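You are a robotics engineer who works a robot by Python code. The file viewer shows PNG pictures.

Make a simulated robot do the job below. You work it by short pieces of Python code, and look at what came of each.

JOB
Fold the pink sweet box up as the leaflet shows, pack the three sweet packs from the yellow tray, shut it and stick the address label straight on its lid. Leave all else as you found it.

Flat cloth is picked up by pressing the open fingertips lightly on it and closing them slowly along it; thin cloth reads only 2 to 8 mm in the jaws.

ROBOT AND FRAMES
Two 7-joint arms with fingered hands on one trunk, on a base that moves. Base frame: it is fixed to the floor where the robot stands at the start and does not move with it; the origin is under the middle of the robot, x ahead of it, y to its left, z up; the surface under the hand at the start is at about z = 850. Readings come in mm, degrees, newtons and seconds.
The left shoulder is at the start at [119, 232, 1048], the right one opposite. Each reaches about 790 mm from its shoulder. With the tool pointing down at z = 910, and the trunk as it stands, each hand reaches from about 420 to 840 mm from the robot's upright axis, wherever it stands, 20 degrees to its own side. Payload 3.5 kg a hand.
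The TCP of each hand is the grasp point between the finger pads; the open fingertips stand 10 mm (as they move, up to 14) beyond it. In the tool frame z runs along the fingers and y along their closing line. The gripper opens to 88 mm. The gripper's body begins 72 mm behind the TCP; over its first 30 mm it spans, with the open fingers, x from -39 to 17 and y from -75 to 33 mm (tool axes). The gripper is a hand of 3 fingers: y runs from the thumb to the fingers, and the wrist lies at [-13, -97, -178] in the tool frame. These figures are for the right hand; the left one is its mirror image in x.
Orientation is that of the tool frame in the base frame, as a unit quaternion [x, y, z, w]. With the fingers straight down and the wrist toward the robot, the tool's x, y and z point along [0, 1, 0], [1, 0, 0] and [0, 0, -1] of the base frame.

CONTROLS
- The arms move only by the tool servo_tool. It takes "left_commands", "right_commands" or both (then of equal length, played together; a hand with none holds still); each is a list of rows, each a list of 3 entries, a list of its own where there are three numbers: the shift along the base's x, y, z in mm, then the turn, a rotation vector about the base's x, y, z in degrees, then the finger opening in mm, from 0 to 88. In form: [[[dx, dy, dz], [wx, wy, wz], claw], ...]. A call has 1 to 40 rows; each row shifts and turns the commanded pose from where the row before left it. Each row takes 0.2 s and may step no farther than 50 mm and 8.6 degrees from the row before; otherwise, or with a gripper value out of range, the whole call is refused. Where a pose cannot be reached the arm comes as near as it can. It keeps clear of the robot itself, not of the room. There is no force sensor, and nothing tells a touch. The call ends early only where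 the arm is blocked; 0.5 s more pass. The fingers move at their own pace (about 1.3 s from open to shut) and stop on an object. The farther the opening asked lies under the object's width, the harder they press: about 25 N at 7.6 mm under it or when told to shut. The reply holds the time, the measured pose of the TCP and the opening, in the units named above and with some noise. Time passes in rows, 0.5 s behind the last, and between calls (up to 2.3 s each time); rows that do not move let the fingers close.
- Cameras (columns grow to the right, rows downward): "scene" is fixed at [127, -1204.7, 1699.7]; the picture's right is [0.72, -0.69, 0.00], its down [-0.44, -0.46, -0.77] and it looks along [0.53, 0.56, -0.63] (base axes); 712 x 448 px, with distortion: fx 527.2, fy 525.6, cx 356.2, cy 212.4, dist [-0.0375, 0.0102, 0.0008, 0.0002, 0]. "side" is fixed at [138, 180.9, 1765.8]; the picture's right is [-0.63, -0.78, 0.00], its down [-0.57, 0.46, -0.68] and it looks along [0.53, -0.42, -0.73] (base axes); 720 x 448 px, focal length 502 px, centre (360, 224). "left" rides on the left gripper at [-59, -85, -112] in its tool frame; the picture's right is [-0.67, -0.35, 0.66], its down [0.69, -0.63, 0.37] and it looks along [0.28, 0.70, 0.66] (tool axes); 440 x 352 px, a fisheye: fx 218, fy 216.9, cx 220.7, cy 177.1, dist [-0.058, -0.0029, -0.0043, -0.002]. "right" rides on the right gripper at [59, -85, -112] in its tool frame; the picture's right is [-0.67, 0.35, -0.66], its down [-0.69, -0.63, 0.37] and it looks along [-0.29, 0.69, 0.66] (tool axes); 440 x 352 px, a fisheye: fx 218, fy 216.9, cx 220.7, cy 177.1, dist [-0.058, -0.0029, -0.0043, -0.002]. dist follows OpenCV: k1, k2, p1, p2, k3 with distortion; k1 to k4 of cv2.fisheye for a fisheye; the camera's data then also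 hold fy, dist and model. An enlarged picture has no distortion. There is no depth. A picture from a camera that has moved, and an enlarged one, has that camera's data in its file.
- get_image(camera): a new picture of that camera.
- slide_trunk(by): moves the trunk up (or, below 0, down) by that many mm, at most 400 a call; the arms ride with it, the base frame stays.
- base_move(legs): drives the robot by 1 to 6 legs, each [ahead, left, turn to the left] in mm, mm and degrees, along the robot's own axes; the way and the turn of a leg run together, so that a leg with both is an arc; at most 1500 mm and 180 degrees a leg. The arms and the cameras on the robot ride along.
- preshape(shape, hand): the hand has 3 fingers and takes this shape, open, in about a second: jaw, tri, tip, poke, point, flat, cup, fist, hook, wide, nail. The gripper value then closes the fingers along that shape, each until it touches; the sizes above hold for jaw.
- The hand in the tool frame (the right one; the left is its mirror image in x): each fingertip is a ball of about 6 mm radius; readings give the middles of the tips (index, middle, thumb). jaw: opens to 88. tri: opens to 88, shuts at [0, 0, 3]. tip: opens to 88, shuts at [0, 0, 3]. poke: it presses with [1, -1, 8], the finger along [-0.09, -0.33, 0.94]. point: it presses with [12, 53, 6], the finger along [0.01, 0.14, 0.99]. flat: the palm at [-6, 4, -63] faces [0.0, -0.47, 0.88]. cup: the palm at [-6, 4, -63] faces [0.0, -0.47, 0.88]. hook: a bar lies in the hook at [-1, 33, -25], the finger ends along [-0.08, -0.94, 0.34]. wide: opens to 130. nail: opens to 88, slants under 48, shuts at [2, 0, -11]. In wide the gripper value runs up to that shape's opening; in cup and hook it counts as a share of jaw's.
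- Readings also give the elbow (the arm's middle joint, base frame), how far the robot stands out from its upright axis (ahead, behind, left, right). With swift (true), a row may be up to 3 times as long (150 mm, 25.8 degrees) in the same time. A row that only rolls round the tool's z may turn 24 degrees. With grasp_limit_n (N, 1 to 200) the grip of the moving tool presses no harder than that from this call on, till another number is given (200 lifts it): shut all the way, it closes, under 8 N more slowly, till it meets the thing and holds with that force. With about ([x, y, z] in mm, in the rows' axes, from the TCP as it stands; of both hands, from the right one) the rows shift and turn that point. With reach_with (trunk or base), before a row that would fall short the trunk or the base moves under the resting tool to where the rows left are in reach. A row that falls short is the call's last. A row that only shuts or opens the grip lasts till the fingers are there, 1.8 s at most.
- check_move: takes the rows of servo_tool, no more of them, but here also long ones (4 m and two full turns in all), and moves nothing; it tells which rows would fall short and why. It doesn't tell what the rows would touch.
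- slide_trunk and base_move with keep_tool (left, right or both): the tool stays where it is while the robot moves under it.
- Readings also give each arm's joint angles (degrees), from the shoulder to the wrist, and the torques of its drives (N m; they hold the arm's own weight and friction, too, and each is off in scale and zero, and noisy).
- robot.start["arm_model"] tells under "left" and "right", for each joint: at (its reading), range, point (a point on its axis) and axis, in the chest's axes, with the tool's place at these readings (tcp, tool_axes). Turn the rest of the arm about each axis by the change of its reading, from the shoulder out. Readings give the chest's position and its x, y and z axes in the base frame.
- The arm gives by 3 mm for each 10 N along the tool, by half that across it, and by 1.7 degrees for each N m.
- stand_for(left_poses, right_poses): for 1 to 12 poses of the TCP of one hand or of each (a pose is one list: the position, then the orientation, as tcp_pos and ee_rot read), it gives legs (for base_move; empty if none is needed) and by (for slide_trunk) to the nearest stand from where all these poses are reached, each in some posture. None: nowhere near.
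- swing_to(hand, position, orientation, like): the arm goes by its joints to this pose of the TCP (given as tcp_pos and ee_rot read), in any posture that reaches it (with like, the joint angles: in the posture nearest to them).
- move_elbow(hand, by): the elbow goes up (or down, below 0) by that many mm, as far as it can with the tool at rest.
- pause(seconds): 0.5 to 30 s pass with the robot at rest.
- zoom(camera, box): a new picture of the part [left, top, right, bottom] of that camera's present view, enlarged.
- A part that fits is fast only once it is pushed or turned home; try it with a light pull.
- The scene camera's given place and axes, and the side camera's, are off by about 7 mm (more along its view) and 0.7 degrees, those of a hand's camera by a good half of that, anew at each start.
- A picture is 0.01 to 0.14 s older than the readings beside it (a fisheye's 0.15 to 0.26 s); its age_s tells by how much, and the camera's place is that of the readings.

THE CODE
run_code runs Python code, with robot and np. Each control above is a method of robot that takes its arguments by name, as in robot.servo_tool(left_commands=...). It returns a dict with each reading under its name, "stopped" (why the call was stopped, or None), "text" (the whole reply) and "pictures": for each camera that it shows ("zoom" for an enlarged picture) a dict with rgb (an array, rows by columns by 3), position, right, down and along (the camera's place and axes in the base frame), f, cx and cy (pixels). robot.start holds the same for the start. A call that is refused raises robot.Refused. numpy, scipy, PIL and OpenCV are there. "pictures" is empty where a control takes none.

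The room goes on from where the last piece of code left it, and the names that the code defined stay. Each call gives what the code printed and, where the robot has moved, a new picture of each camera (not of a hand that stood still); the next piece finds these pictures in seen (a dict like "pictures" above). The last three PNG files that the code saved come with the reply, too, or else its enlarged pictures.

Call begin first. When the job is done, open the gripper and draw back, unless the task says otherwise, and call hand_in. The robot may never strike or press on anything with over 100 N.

Request:
begin()

```text
The code runs in /workdir/runs/start0.
time: 0.0
left_tcp_pos: [538.0, 156.3, 1062.0]
left_ee_rot: [0.707, 0.708, 0.0, -0.001]
left_width: 87.8
left_shape: jaw
left_fingertips: [[-4.8, 49.2, 1.5], [9.1, 50.4, 3.2], [0.1, -49.7, 1.1]]
left_joint angles: [110.4, 68.9, -54.4, 111.4, 119.4, -118.2, 106.1]
left_joint torques: [11.64, 2.73, 4.92, -2.2, -0.49, -0.19, 0.09]
left_elbow: [337.6, 417.0, 1138.3]
right_tcp_pos: [464.2, -313.9, 1088.6]
right_ee_rot: [0.707, 0.707, 0.0, -0.001]
right_width: 87.7
right_shape: jaw
right_fingertips: [[4.8, 49.1, 2.5], [-9.2, 50.1, 3.1], [-0.2, -49.4, 1.4]]
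right_joint angles: [86.6, 101.5, -28.2, 119.2, -119.2, 109.9, -169.2]
right_joint torques: [5.05, 5.2, 4.97, -2.35, -0.33, -0.38, 0.13]
right_elbow: [191.1, -513.0, 1131.6]
trunk travel left (down, up): [-125.0, 330.0]
robot x, y, heading: [0.5, 2.0, 0.0]
stands out: [602.0, 238.0, 485.0, 582.0]
chest position: [57.9, -0.2, 1038.7]
chest axes: [[0.9585, 0.0002, -0.2852], [0.0, 1.0, 0.0006], [0.2852, -0.0006, 0.9585]]
at 0 s; pictures: scene, right, left, side
```

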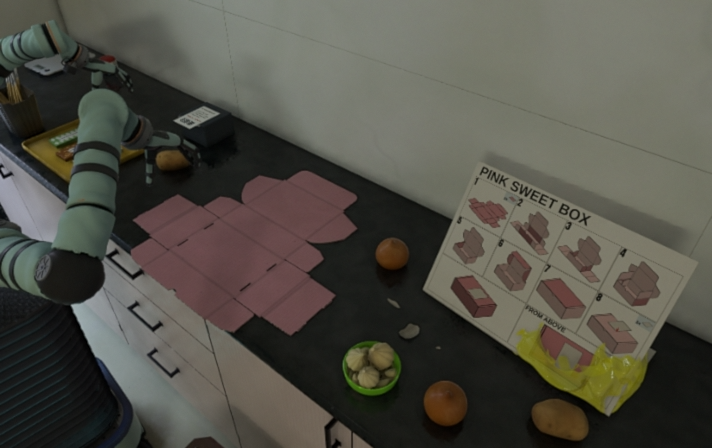

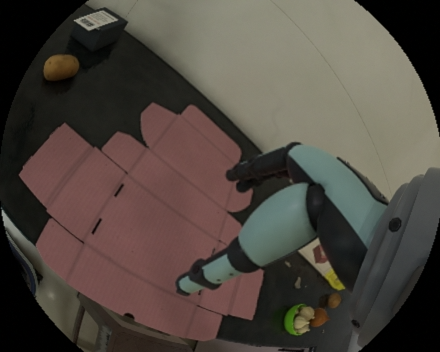

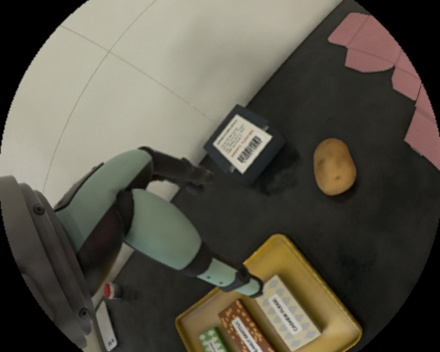

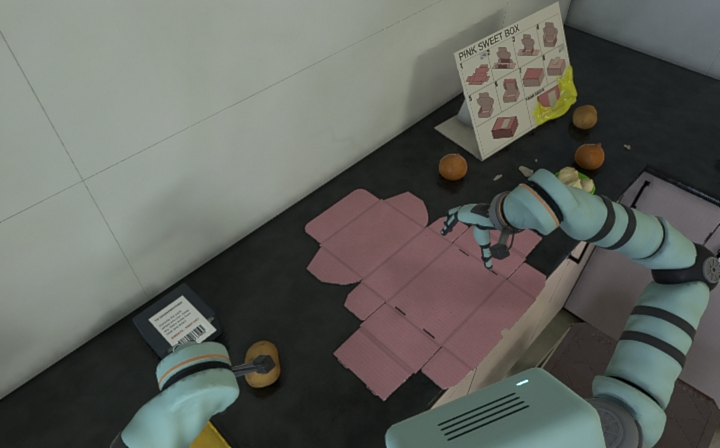

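```python
print(robot.start.keys())
print(robot.start["arm_model"])
r=robot.zoom(camera="scene", box=[415,150,705,420])
print(r.keys(), r["pictures"]["zoom"].keys(), r["pictures"]["zoom"]["rgb"].shape)
r=robot.zoom(camera="scene", box=[460,165,580,265])
r=robot.zoom(camera="scene", box=[550,210,690,320])
```

```text
dict_keys(['stopped', 'text', 'time', 'left_tcp_pos', 'left_ee_rot', 'left_width', 'left_shape', 'left_fingertips', 'left_joint angles', 'left_joint torques', 'left_elbow', 'right_tcp_pos', 'right_ee_rot', 'right_width', 'right_shape', 'right_fingertips', 'right_joint angles', 'right_joint torques', 'right_elbow', 'trunk travel left (down, up)', 'robot x, y, heading', 'stands out', 'chest position', 'chest axes', 'pictures', 'arm_model'])
{'left': {'at': [110.43, 68.91, -54.39, 111.38, 119.42, -118.17, 106.07], 'range': [[-66.0, 170.0], [-23.0, 147.0], [-147.0, 147.0], [2.0, 144.0], [-164.0, 164.0], [-164.0, 164.0], [-172.0, 172.0]], 'point': [[35.7, 173.6, 0.2], [54.3, 233.1, 26.0], [106.6, 295.1, 65.8], [239.9, 419.3, 175.6], [273.7, 347.1, 228.9], [303.7, 170.3, 304.0], [348.1, 170.3, 271.5]], 'axis': [[0.001, -0.9555, -0.295], [-0.3527, -0.2764, 0.894], [-0.5789, -0.6862, -0.4405], [0.7148, -0.1671, -0.679], [-0.1543, 0.9094, -0.3862], [-0.8957, 0.2387, -0.3753], [-0.8062, 0.0004, 0.5916]], 'slides': [False, False, False, False, False, False, False], 'tcp': [447.7, 157.5, 161.6], 'tool_axes': [[-0.0005, 1.0, -0.0013], [0.9577, 0.0009, 0.2878], [0.2878, -0.0011, -0.9577]]}, 'right': {'at': [86.65, 101.5, -28.24, 119.16, -119.24, 109.86, -169.15], 'range': [[-66.0, 170.0], [-23.0, 147.0], [-147.0, 147.0], [2.0, 144.0], [-164.0, 164.0], [-164.0, 164.0], [-172.0, 172.0]], 'point': [[35.7, -172.4, 0.4], [55.5, -234.3, 18.5], [64.3, -320.3, 44.6], [99.8, -512.4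, 128.8], [146.6, -466.1, 198.5], [225.4, -325.5, 307.2], [269.7, -325.5, 274.7]], 'axis': [[-0.0013, -0.9552, 0.296], [-0.0548, -0.2955, -0.9538], [0.0976, -0.9522, 0.2894], [-0.8496, 0.0718, 0.5226], [0.4051, 0.7232, 0.5593], [0.3067, 0.8504, -0.4276], [0.8061, -0.0001, -0.5918]], 'slides': [False, False, False, False, False, False, False], 'tcp': [369.3, -312.9, 164.8], 'tool_axes': [[0.0, 1.0, -0.0002], [0.9578, 0.0001, 0.2876], [0.2876, -0.0002, -0.9578]]}}
dict_keys(['stopped', 'text', '1.63 times; it has an f, cx and cy of its own', 'pictures']) dict_keys(['position', 'right', 'down', 'along', 'f', 'cx', 'cy', 'age_s', 'rgb']) (449, 712, 3)
at 0 s; pictures: 002_zoom.png, 003_zoom.png, 004_zoom.png
```

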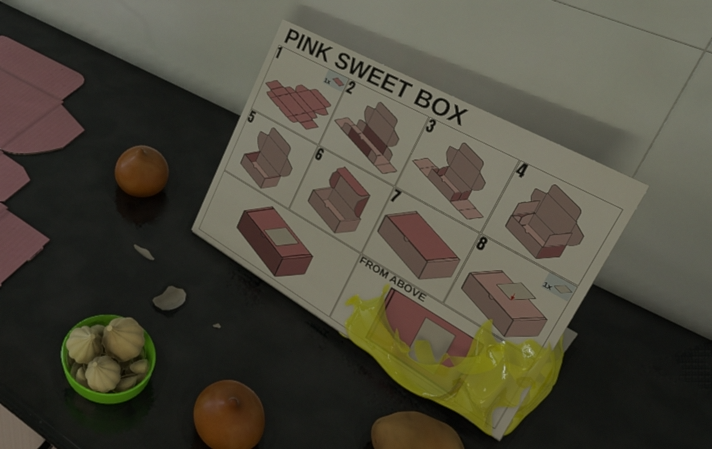

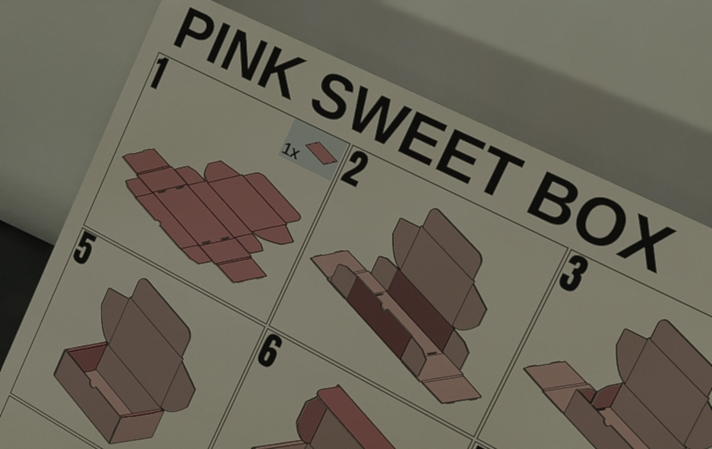

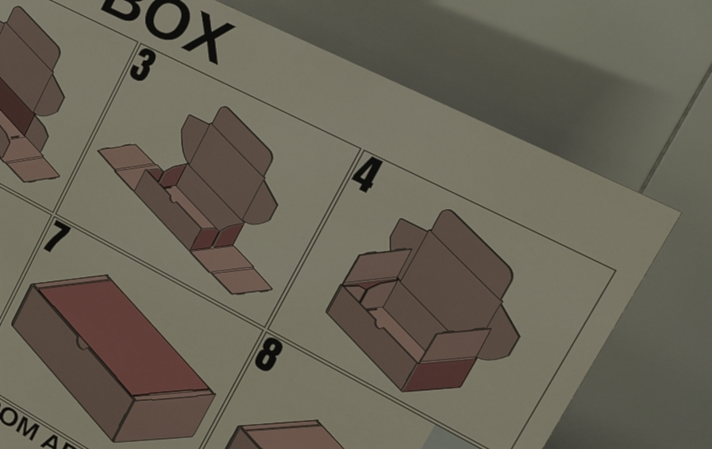

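```python
import cv2
from PIL import Image
def sv(name,img,gain=1.0):
    im=np.clip(img.astype(float)*gain,0,255).astype(np.uint8)
    Image.fromarray(im).save(name)
def zm(cam,box):
    return robot.zoom(camera=cam,box=list(box))["pictures"]["zoom"]
cs={1:(490,209),2:(533,232),3:(581,255),4:(636,281),5:(468,243),6:(512,269),7:(561,298),8:(612,331),9:(474,297),10:(567,349)}
ims={}
for k,(x,y) in cs.items():
    z=zm("scene",[x-45,y-32,x+45,y+32]); ims[k]=z["rgb"]
    print(z["rgb"].shape)
def grid(ks):
    rows=[np.hstack([ims[k] for k in ks[i:i+2]]) for i in range(0,len(ks),2)]
    return np.vstack(rows)
sv("a.png",grid([1,2,3,4]),1.7); sv("b.png",grid([5,6,7,8]),1.7); sv("c.png",grid([9,10]),1.7)
```

```text
(449, 712, 3)
(449, 712, 3)
(449, 712, 3)
(449, 712, 3)
(449, 712, 3)
(449, 712, 3)
(449, 712, 3)
(449, 712, 3)
(449, 712, 3)
(449, 712, 3)
at 0 s; pictures: a.png, b.png, c.png
```

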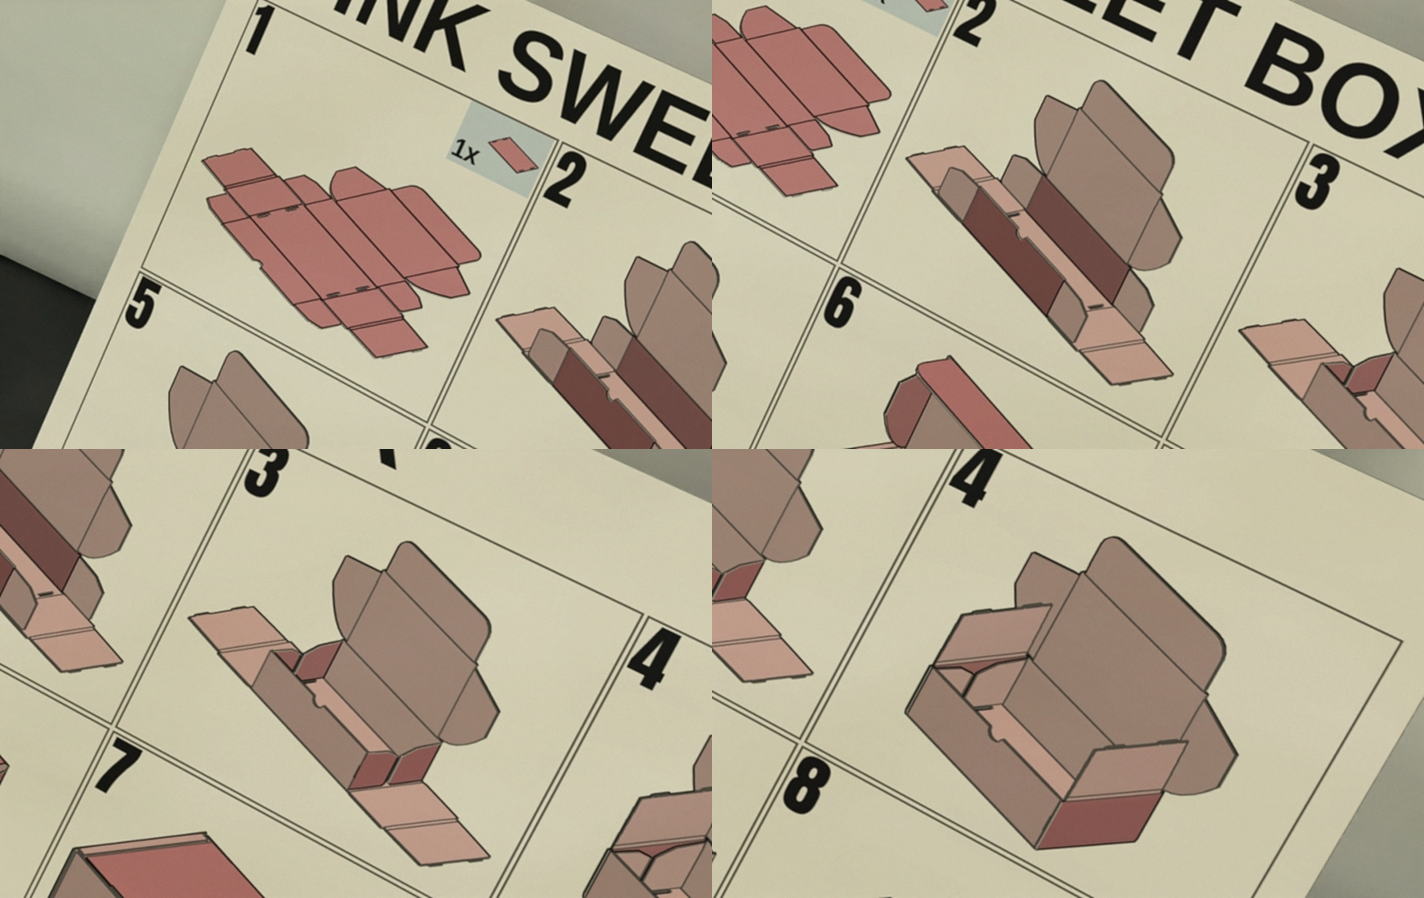

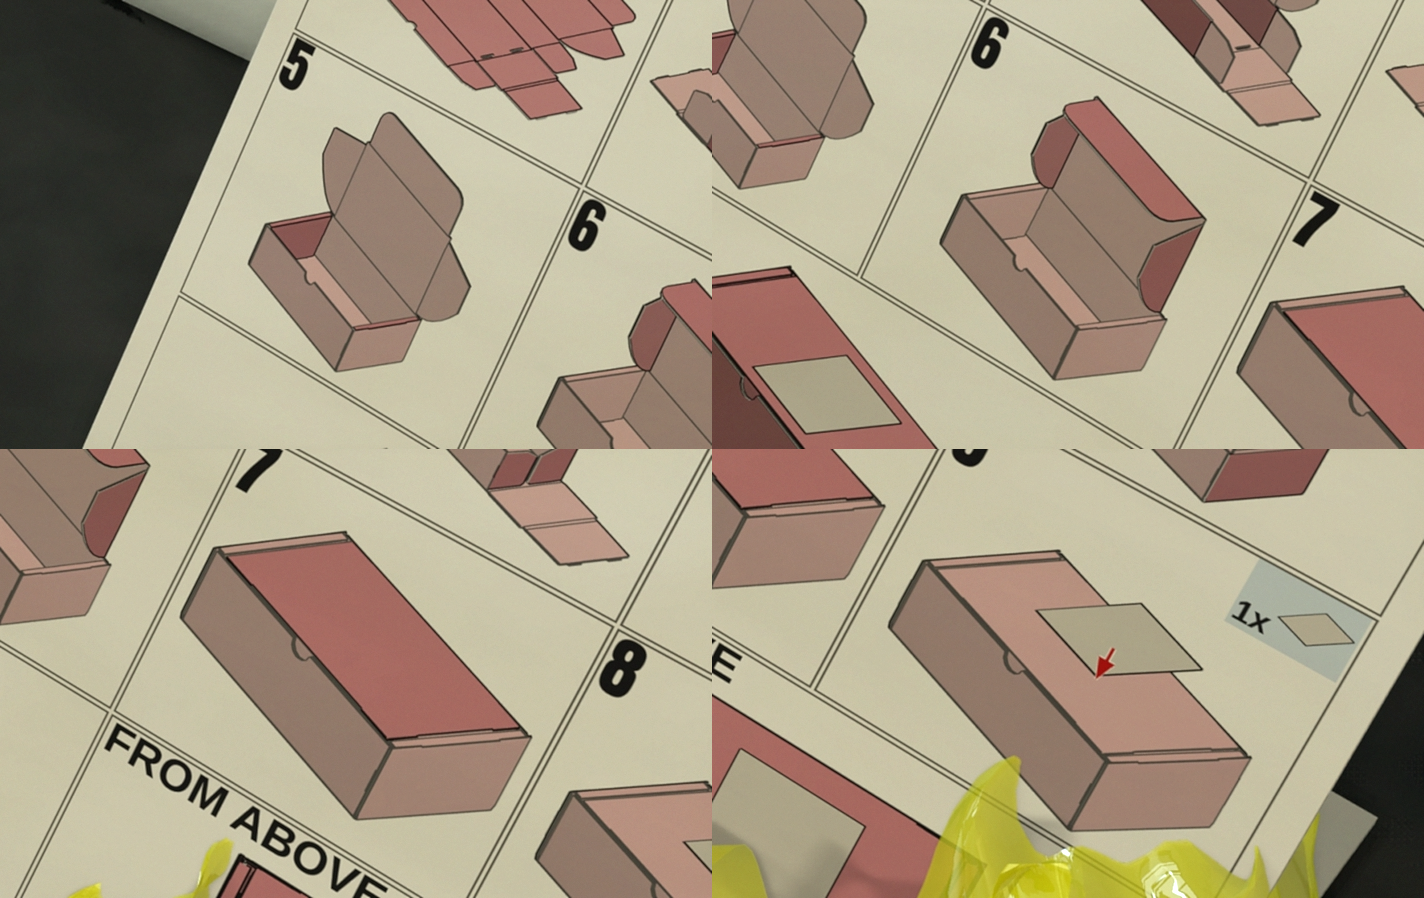

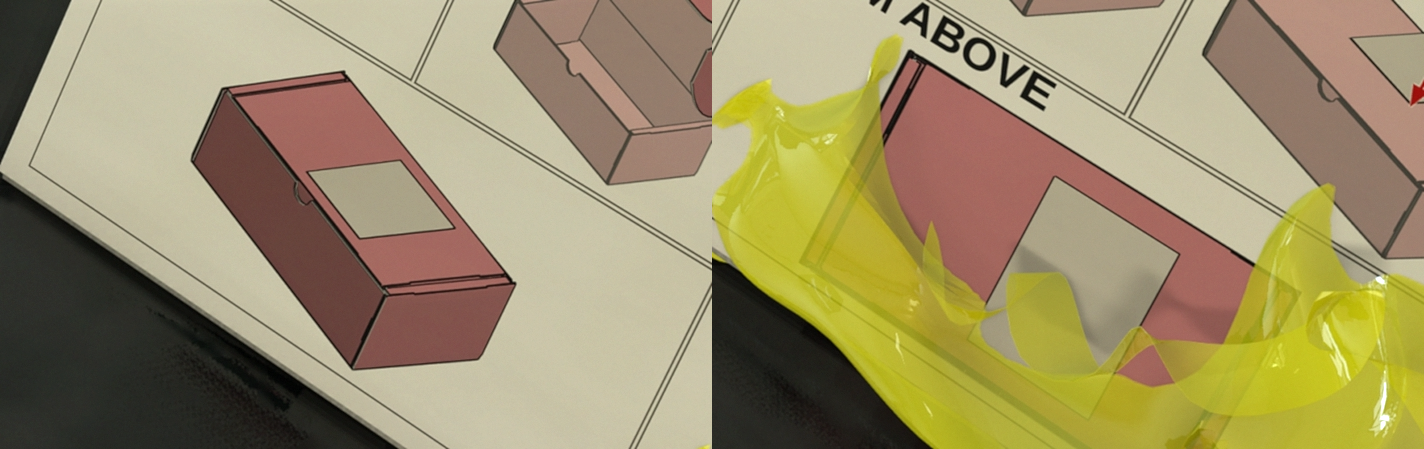

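```python
from scipy.spatial.transform import Rotation as Rot
for k,v in robot.start["pictures"].items():
    print(k,{a:(b if a!='rgb' else b.shape) for a,b in v.items()})
def proj(c,P):
    P=np.atleast_2d(np.array(P,float))
    d=P-np.array(c["position"])
    X=d@np.array(c["right"]);Y=d@np.array(c["down"]);Z=d@np.array(c["along"])
    fx=c["f"];fy=c.get("fy",fx)
    m=c.get("model",None);dist=c.get("dist",None)
    if dist is None:
        u=X/Z;v=Y/Z
    elif len(dist)==4:
        r=np.hypot(X,Y);th=np.arctan2(r,Z)
        td=th*(1+dist[0]*th**2+dist[1]*th**4+dist[2]*th**6+dist[3]*th**8)
        u=X/np.maximum(r,1e-9)*td;v=Y/np.maximum(r,1e-9)*td
    else:
        x=X/Z;y=Y/Z;r2=x*x+y*y;k=1+dist[0]*r2+dist[1]*r2**2+dist[4]*r2**3
        u=x*k+2*dist[2]*x*y+dist[3]*(r2+2*x*x);v=y*k+dist[2]*(r2+2*y*y)+2*dist[3]*x*y
    return np.stack([c["cx"]+fx*u,c["cy"]+fy*v],1)
def ray(c,px):
    fx=c["f"];fy=c.get("fy",fx);dist=c.get("dist",None)
    u=(px[0]-c["cx"])/fx;v=(px[1]-c["cy"])/fy
    if dist is None: d=np.array([u,v,1.])
    elif len(dist)==4:
        td=np.hypot(u,v);th=td
        for i in range(30): th=td/(1+dist[0]*th**2+dist[1]*th**4+dist[2]*th**6+dist[3]*th**8)
        d=np.array([u/max(td,1e-9)*np.sin(th),v/max(td,1e-9)*np.sin(th),np.cos(th)])
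    else:
        p=cv2.undistortPoints(np.array([[[u,v]]],float),np.eye(3),np.array(dist))[0,0];d=np.array([p[0],p[1],1.])
    w=d[0]*np.array(c["right"])+d[1]*np.array(c["down"])+d[2]*np.array(c["along"])
    return np.array(c["position"],float),w/np.linalg.norm(w)
def onz(c,px,z):
    o,d=ray(c,px);return o+d*(z-o[2])/d[2]
def tri(obs):
    A=np.zeros((3,3));b=np.zeros(3)
    rs=[ray(c,p) for c,p in obs]
    for o,d in rs:
        M=np.eye(3)-np.outer(d,d);A+=M;b+=M@o
    P=np.linalg.solve(A,b)
    return P,[np.linalg.norm(np.cross(P-o,d)) for o,d in rs]
def ortho(c,xr,yr,z,s=2.0,grid=50,gain=1.4):
    # image: up = +x, left = +y
    xs=np.arange(xr[1],xr[0],-1/s);ys=np.arange(yr[1],yr[0],-1/s)
    YY,XX=np.meshgrid(ys,xs)
    P=np.stack([XX.ravel(),YY.ravel(),np.full(XX.size,z)],1)
    uv=proj(c,P).astype(np.float32)
    im=cv2.remap(c["rgb"],uv[:,0].reshape(XX.shape),uv[:,1].reshape(XX.shape),cv2.INTER_CUBIC)
    im=np.clip(im*float(gain),0,255).astype(np.uint8)
    if grid:
        for x in range(int(np.ceil(xr[0]/grid)*grid),int(xr[1]),grid):
            for y in range(int(np.ceil(yr[0]/grid)*grid),int(yr[1]),grid):
                cv2.drawMarker(im,(int(round((yr[1]-y)*s)),int(round((xr[1]-x)*s))),(0,255,255),cv2.MARKER_CROSS,7,1)
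            cv2.putText(im,str(x),(2,int((xr[1]-x)*s)+4),0,0.4,(255,255,0),1)
        for y in range(int(np.ceil(yr[0]/grid)*grid),int(yr[1]),grid):
            cv2.putText(im,str(y),(int((yr[1]-y)*s)-14,12),0,0.4,(255,255,0),1)
    return im
z1=zm("side",[290,170,560,410]); z2=zm("scene",[120,160,370,345])
sv("a.png",ortho(z1,(380,850),(-620,-50),850,2))
sv("b.png",ortho(z2,(380,850),(-620,-50),850,2))
sv("c.png",ortho(robot.start["pictures"]["right"],(380,850),(-620,-50),850,2))
```

```text
scene {'position': array([  127. , -1204.7,  1699.7]), 'right': array([ 0.7236, -0.6902,  0.    ]), 'down': array([-0.4365, -0.4575, -0.7747]), 'along': array([ 0.5347,  0.5606, -0.6323]), 'f': 527.2, 'cx': 356.2, 'cy': 212.4, 'fy': 525.6, 'dist': array([-0.0375,  0.0102,  0.0008,  0.0002,  0.    ]), 'model': 'radial', 'age_s': 0.052, 'rgb': (448, 712, 3)}
right {'position': array([ 377.5, -254.7, 1199.8]), 'right': array([ 0.3505, -0.67  ,  0.6543]), 'down': array([-0.6297, -0.6858, -0.3648]), 'along': array([ 0.6933, -0.2842, -0.6624]), 'f': 218.0, 'cx': 220.7, 'cy': 177.1, 'fy': 216.9, 'dist': array([-0.058 , -0.0029, -0.0043, -0.002 ]), 'model': 'fisheye', 'age_s': 0.188, 'rgb': (352, 440, 3)}
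left {'position': array([ 454.2,   97.3, 1175.1]), 'right': array([-0.3488, -0.6701, -0.6553]), 'down': array([-0.6301,  0.6853, -0.3653]), 'along': array([ 0.6937,  0.2855, -0.6612]), 'f': 218.0, 'cx': 220.7, 'cy': 177.1, 'fy': 216.9, 'dist': array([-0.058 , -0.0029, -0.0043, -0.002 ]), 'model': 'fisheye', 'age_s': 0.164, 'rgb': (352, 440, 3)}
side {'position': array([ 138. ,  180.9, 1765.8]), 'right': array([-0.6258, -0.78  ,  0.    ]), 'down': array([-0.5728,  0.4596, -0.6788]), 'along': array([ 0.5294, -0.4248, -0.7343]), 'f': 501.5, 'cx': 360.0, 'cy': 224.0, 'age_s': 0.027, 'rgb': (448, 720, 3)}
at 0 s; pictures: a.png, b.png, c.png
```

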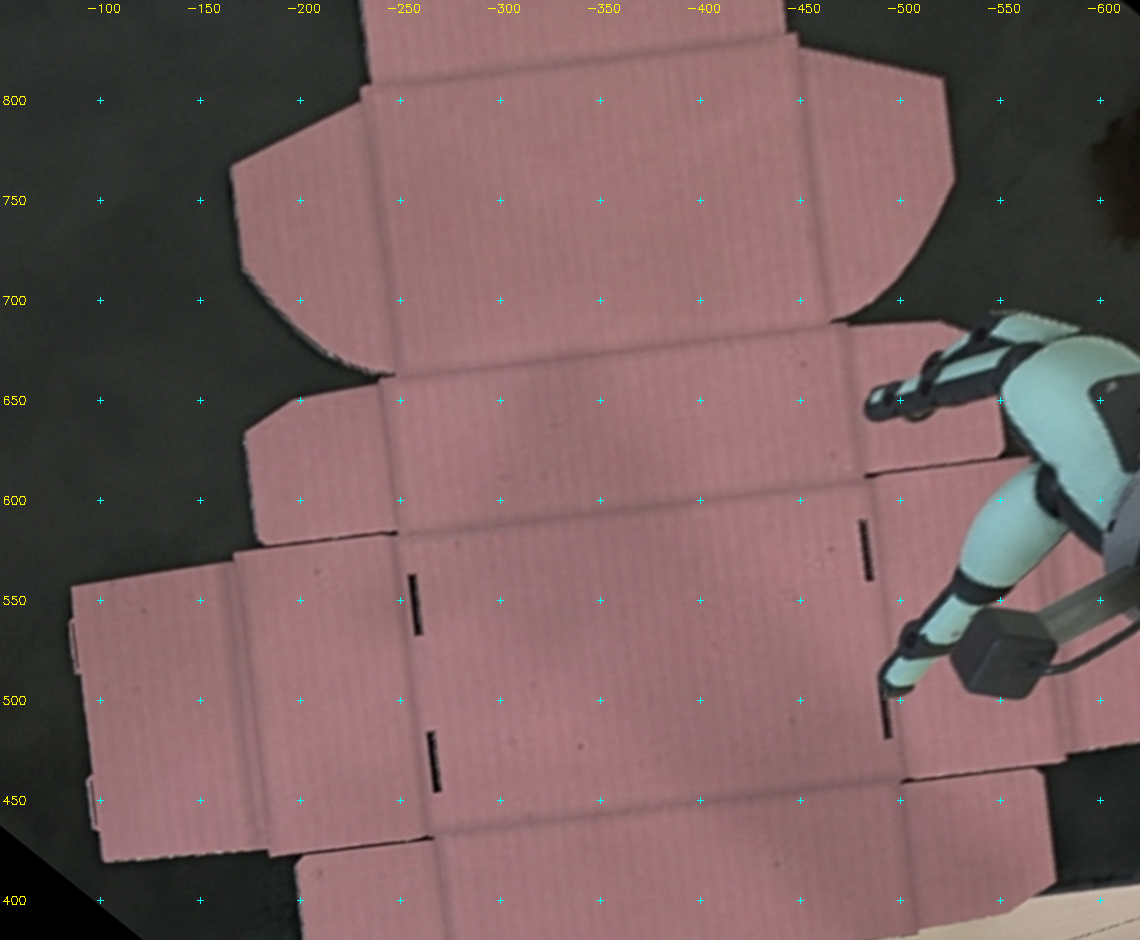

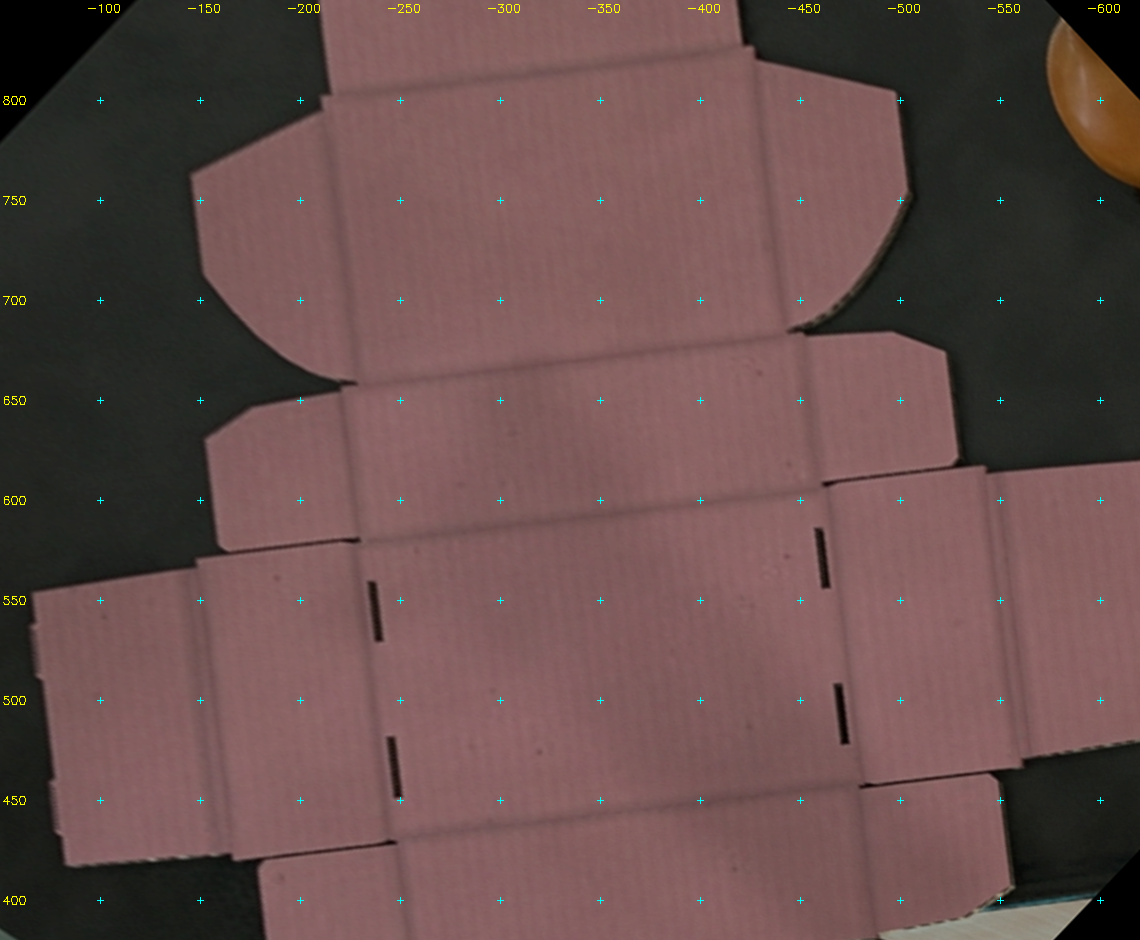

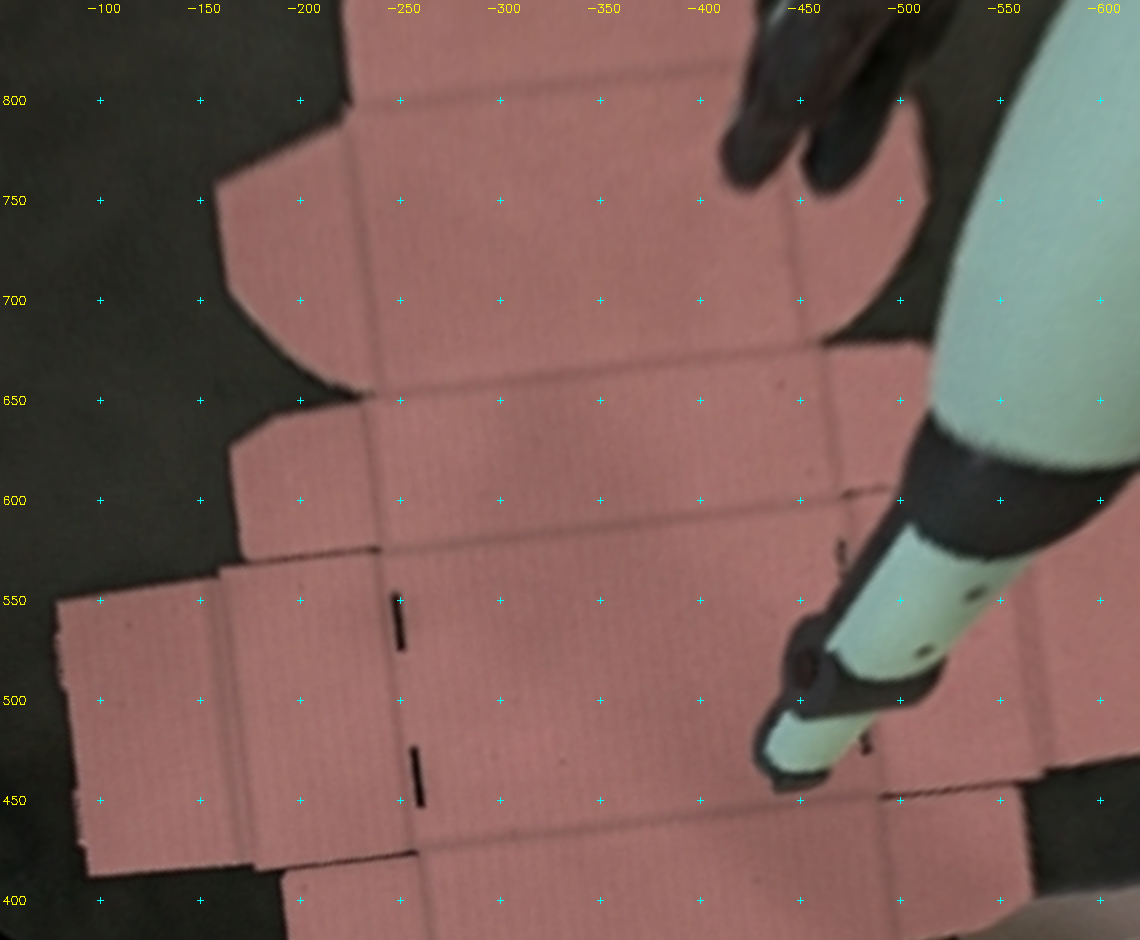

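```python
S0=robot.start["pictures"]
sv("a.png",ortho(S0["side"],(250,1050),(-900,500),852,1.1,100))
sv("b.png",ortho(S0["scene"],(250,1050),(-900,700),852,1.0,100))
za=zm("left",[190,90,300,200]); zb=zm("left",[160,220,380,352]); zc=zm("side",[125,275,235,370]); zd=zm("scene",[150,90,250,160])
def fit(im,h=449):
    return cv2.resize(im,(int(im.shape[1]*h/im.shape[0]),h))
def tile(ims,n=2,gain=1.3,name="c.png"):
    H=max(i.shape[0] for i in ims);W=max(i.shape[1] for i in ims)
    rows=(len(ims)+n-1)//n
    out=np.zeros((rows*H,n*W,3),np.uint8)
    for k,i in enumerate(ims):
        out[(k//n)*H:(k//n)*H+i.shape[0],(k%n)*W:(k%n)*W+i.shape[1]]=i
    sv(name,out,gain)
tile([z["rgb"] for z in (za,zb,zc,zd)])
```

```text
at 0 s; pictures: a.png, b.png, c.png
```

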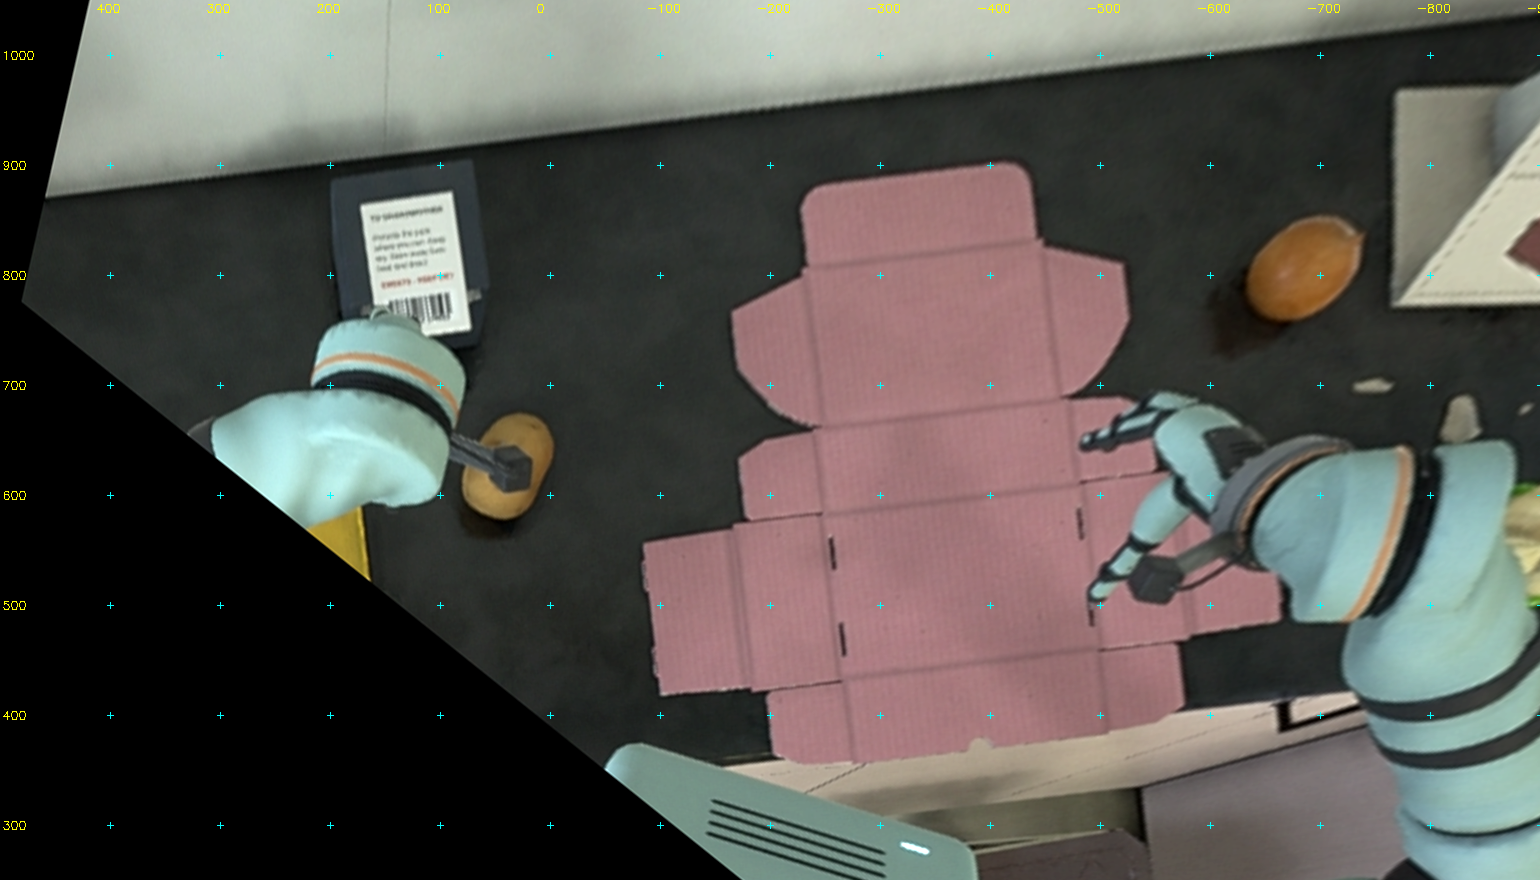

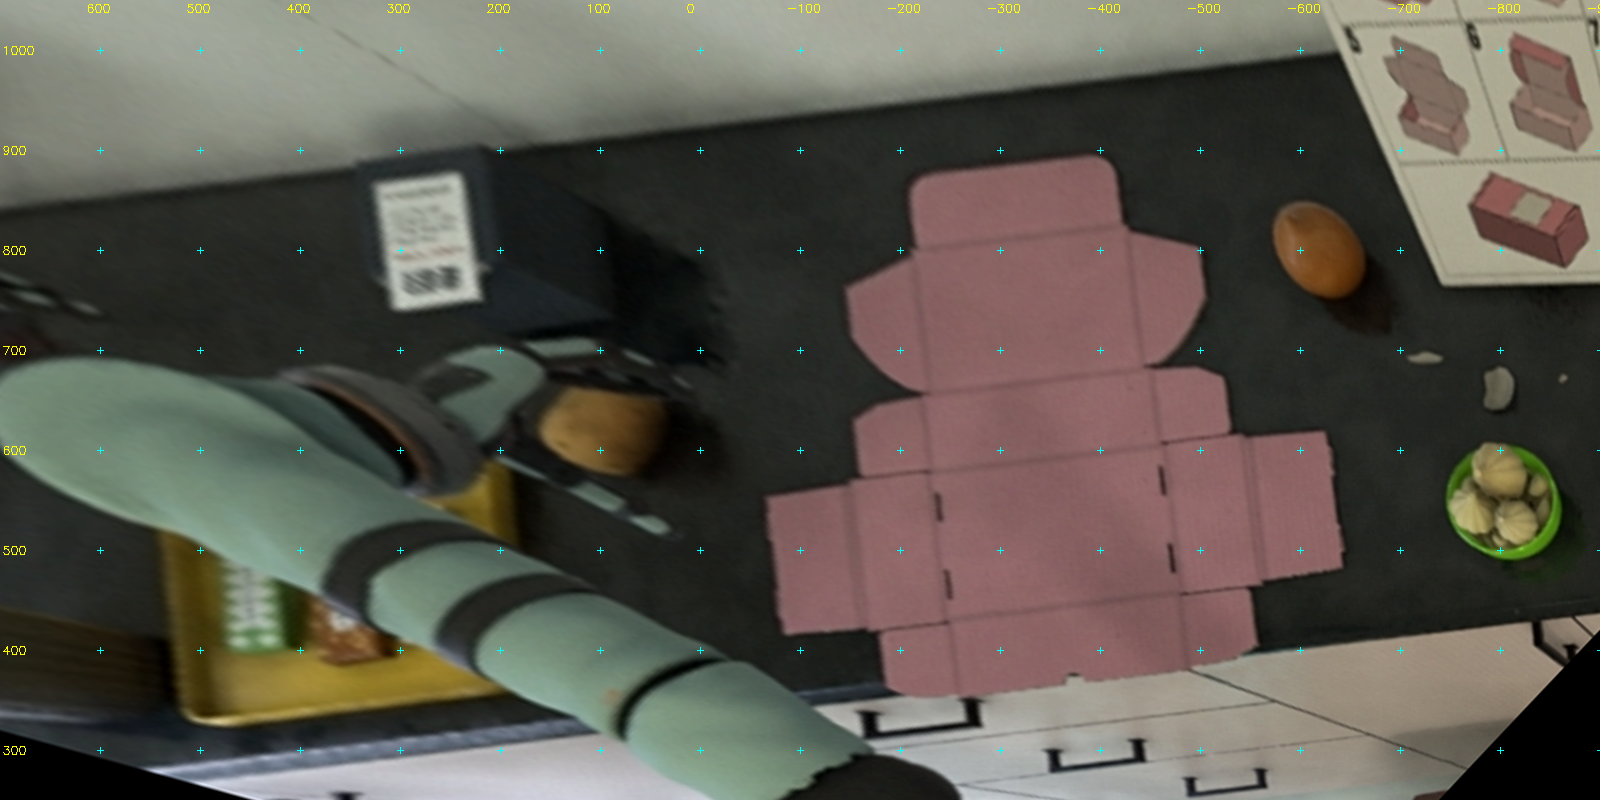

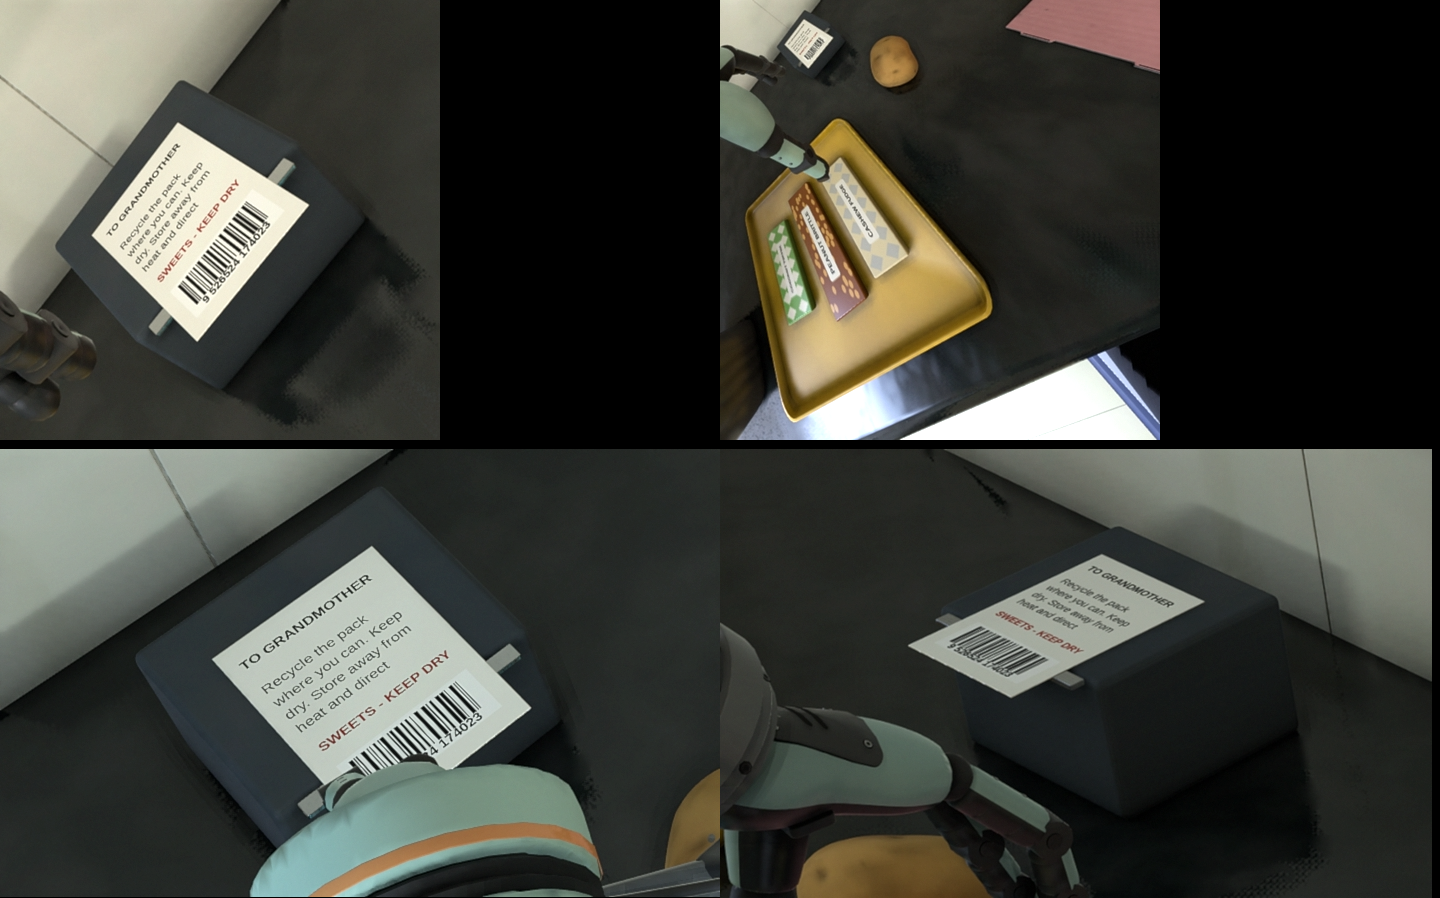

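```python
za=zm("side",[420,170,720,448]); zb=zm("scene",[0,230,380,448]); zc=zm("right",[0,200,230,352]); zd=zm("scene",[0,20,200,200])
tile([z["rgb"] for z in (za,zb,zc,zd)],gain=1.7)
print(robot.start["text"])
```

```text
time: 0.0
left_tcp_pos: [538.0, 156.3, 1062.0]
left_ee_rot: [0.707, 0.708, 0.0, -0.001]
left_width: 87.8
left_shape: jaw
left_fingertips: [[-4.8, 49.2, 1.5], [9.1, 50.4, 3.2], [0.1, -49.7, 1.1]]
left_joint angles: [110.4, 68.9, -54.4, 111.4, 119.4, -118.2, 106.1]
left_joint torques: [11.64, 2.73, 4.92, -2.2, -0.49, -0.19, 0.09]
left_elbow: [337.6, 417.0, 1138.3]
right_tcp_pos: [464.2, -313.9, 1088.6]
right_ee_rot: [0.707, 0.707, 0.0, -0.001]
right_width: 87.7
right_shape: jaw
right_fingertips: [[4.8, 49.1, 2.5], [-9.2, 50.1, 3.1], [-0.2, -49.4, 1.4]]
right_joint angles: [86.6, 101.5, -28.2, 119.2, -119.2, 109.9, -169.2]
right_joint torques: [5.05, 5.2, 4.97, -2.35, -0.33, -0.38, 0.13]
right_elbow: [191.1, -513.0, 1131.6]
trunk travel left (down, up): [-125.0, 330.0]
robot x, y, heading: [0.5, 2.0, 0.0]
stands out: [602.0, 238.0, 485.0, 582.0]
chest position: [57.9, -0.2, 1038.7]
chest axes: [[0.9585, 0.0002, -0.2852], [0.0, 1.0, 0.0006], [0.2852, -0.0006, 0.9585]]
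at 0 s; pictures: c.png
```

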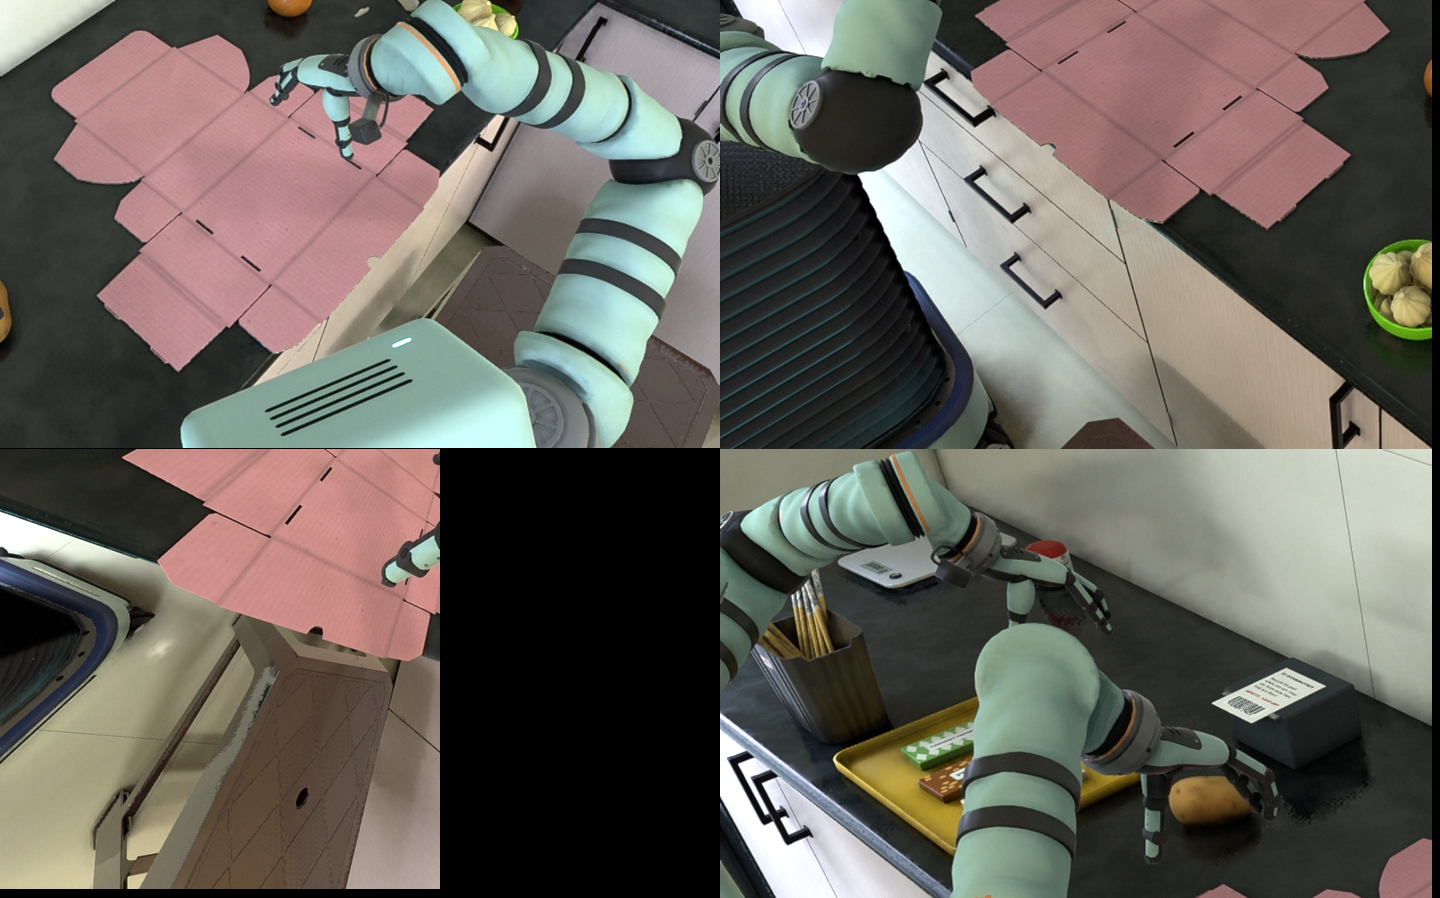

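```python
print(onz(zc,(245,620-449),0),onz(zc,(125,800-449),0),onz(zc,(95,835-449),0))
print("base",onz(zc,(130,610-449),100),onz(zc,(0,765-449),100), onz(zc,(130,610-449),50),onz(zc,(0,765-449),50))
print(tri([(za,(484,248)),(zb,(1088-720,422))]),tri([(za,(503,246)),(zb,(1117-720,419))]))
for z in (300,400,450): print(z,onz(zc,(282,672-449),z),onz(za,(484,248),z))
c=S0["right"]
sv("a.png",ortho(c,(-500,500),(-1100,300),0,0.8,100))
sv("b.png",ortho(S0["scene"],(-500,500),(-1100,500),0,0.8,100))
```

```text
[ 276.62158946 -422.49871841    0.        ] [-101.83415253 -482.93085825    0.        ] [-150.18575569 -477.35966206    0.        ]
base [ 204.37108967 -137.86858179  100.        ] [ -49.69019275 -209.83748039  100.        ] [ 196.50016267 -132.55709706   50.        ] [ -69.11145992 -207.79790412   50.        ]
(array([ 283.28271961, -617.59682218,  718.9168439 ]), [np.float64(33.474965628989615), np.float64(33.47496562898963)]) (array([ 286.79668197, -640.5944967 ,  722.73454882]), [np.float64(13.96219312869193), np.float64(13.962193128691947)])
300 [ 242.16937755 -561.14955733  300.        ] [ 388.92834052 -940.69458542  300.        ]
400 [ 257.20945562 -527.09203817  400.        ] [ 371.80947434 -864.17701239  400.        ]
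450 [ 264.72949465 -510.0632786   450.        ] [ 363.25004125 -825.91822588  450.        ]
at 0 s; pictures: a.png, b.png
```

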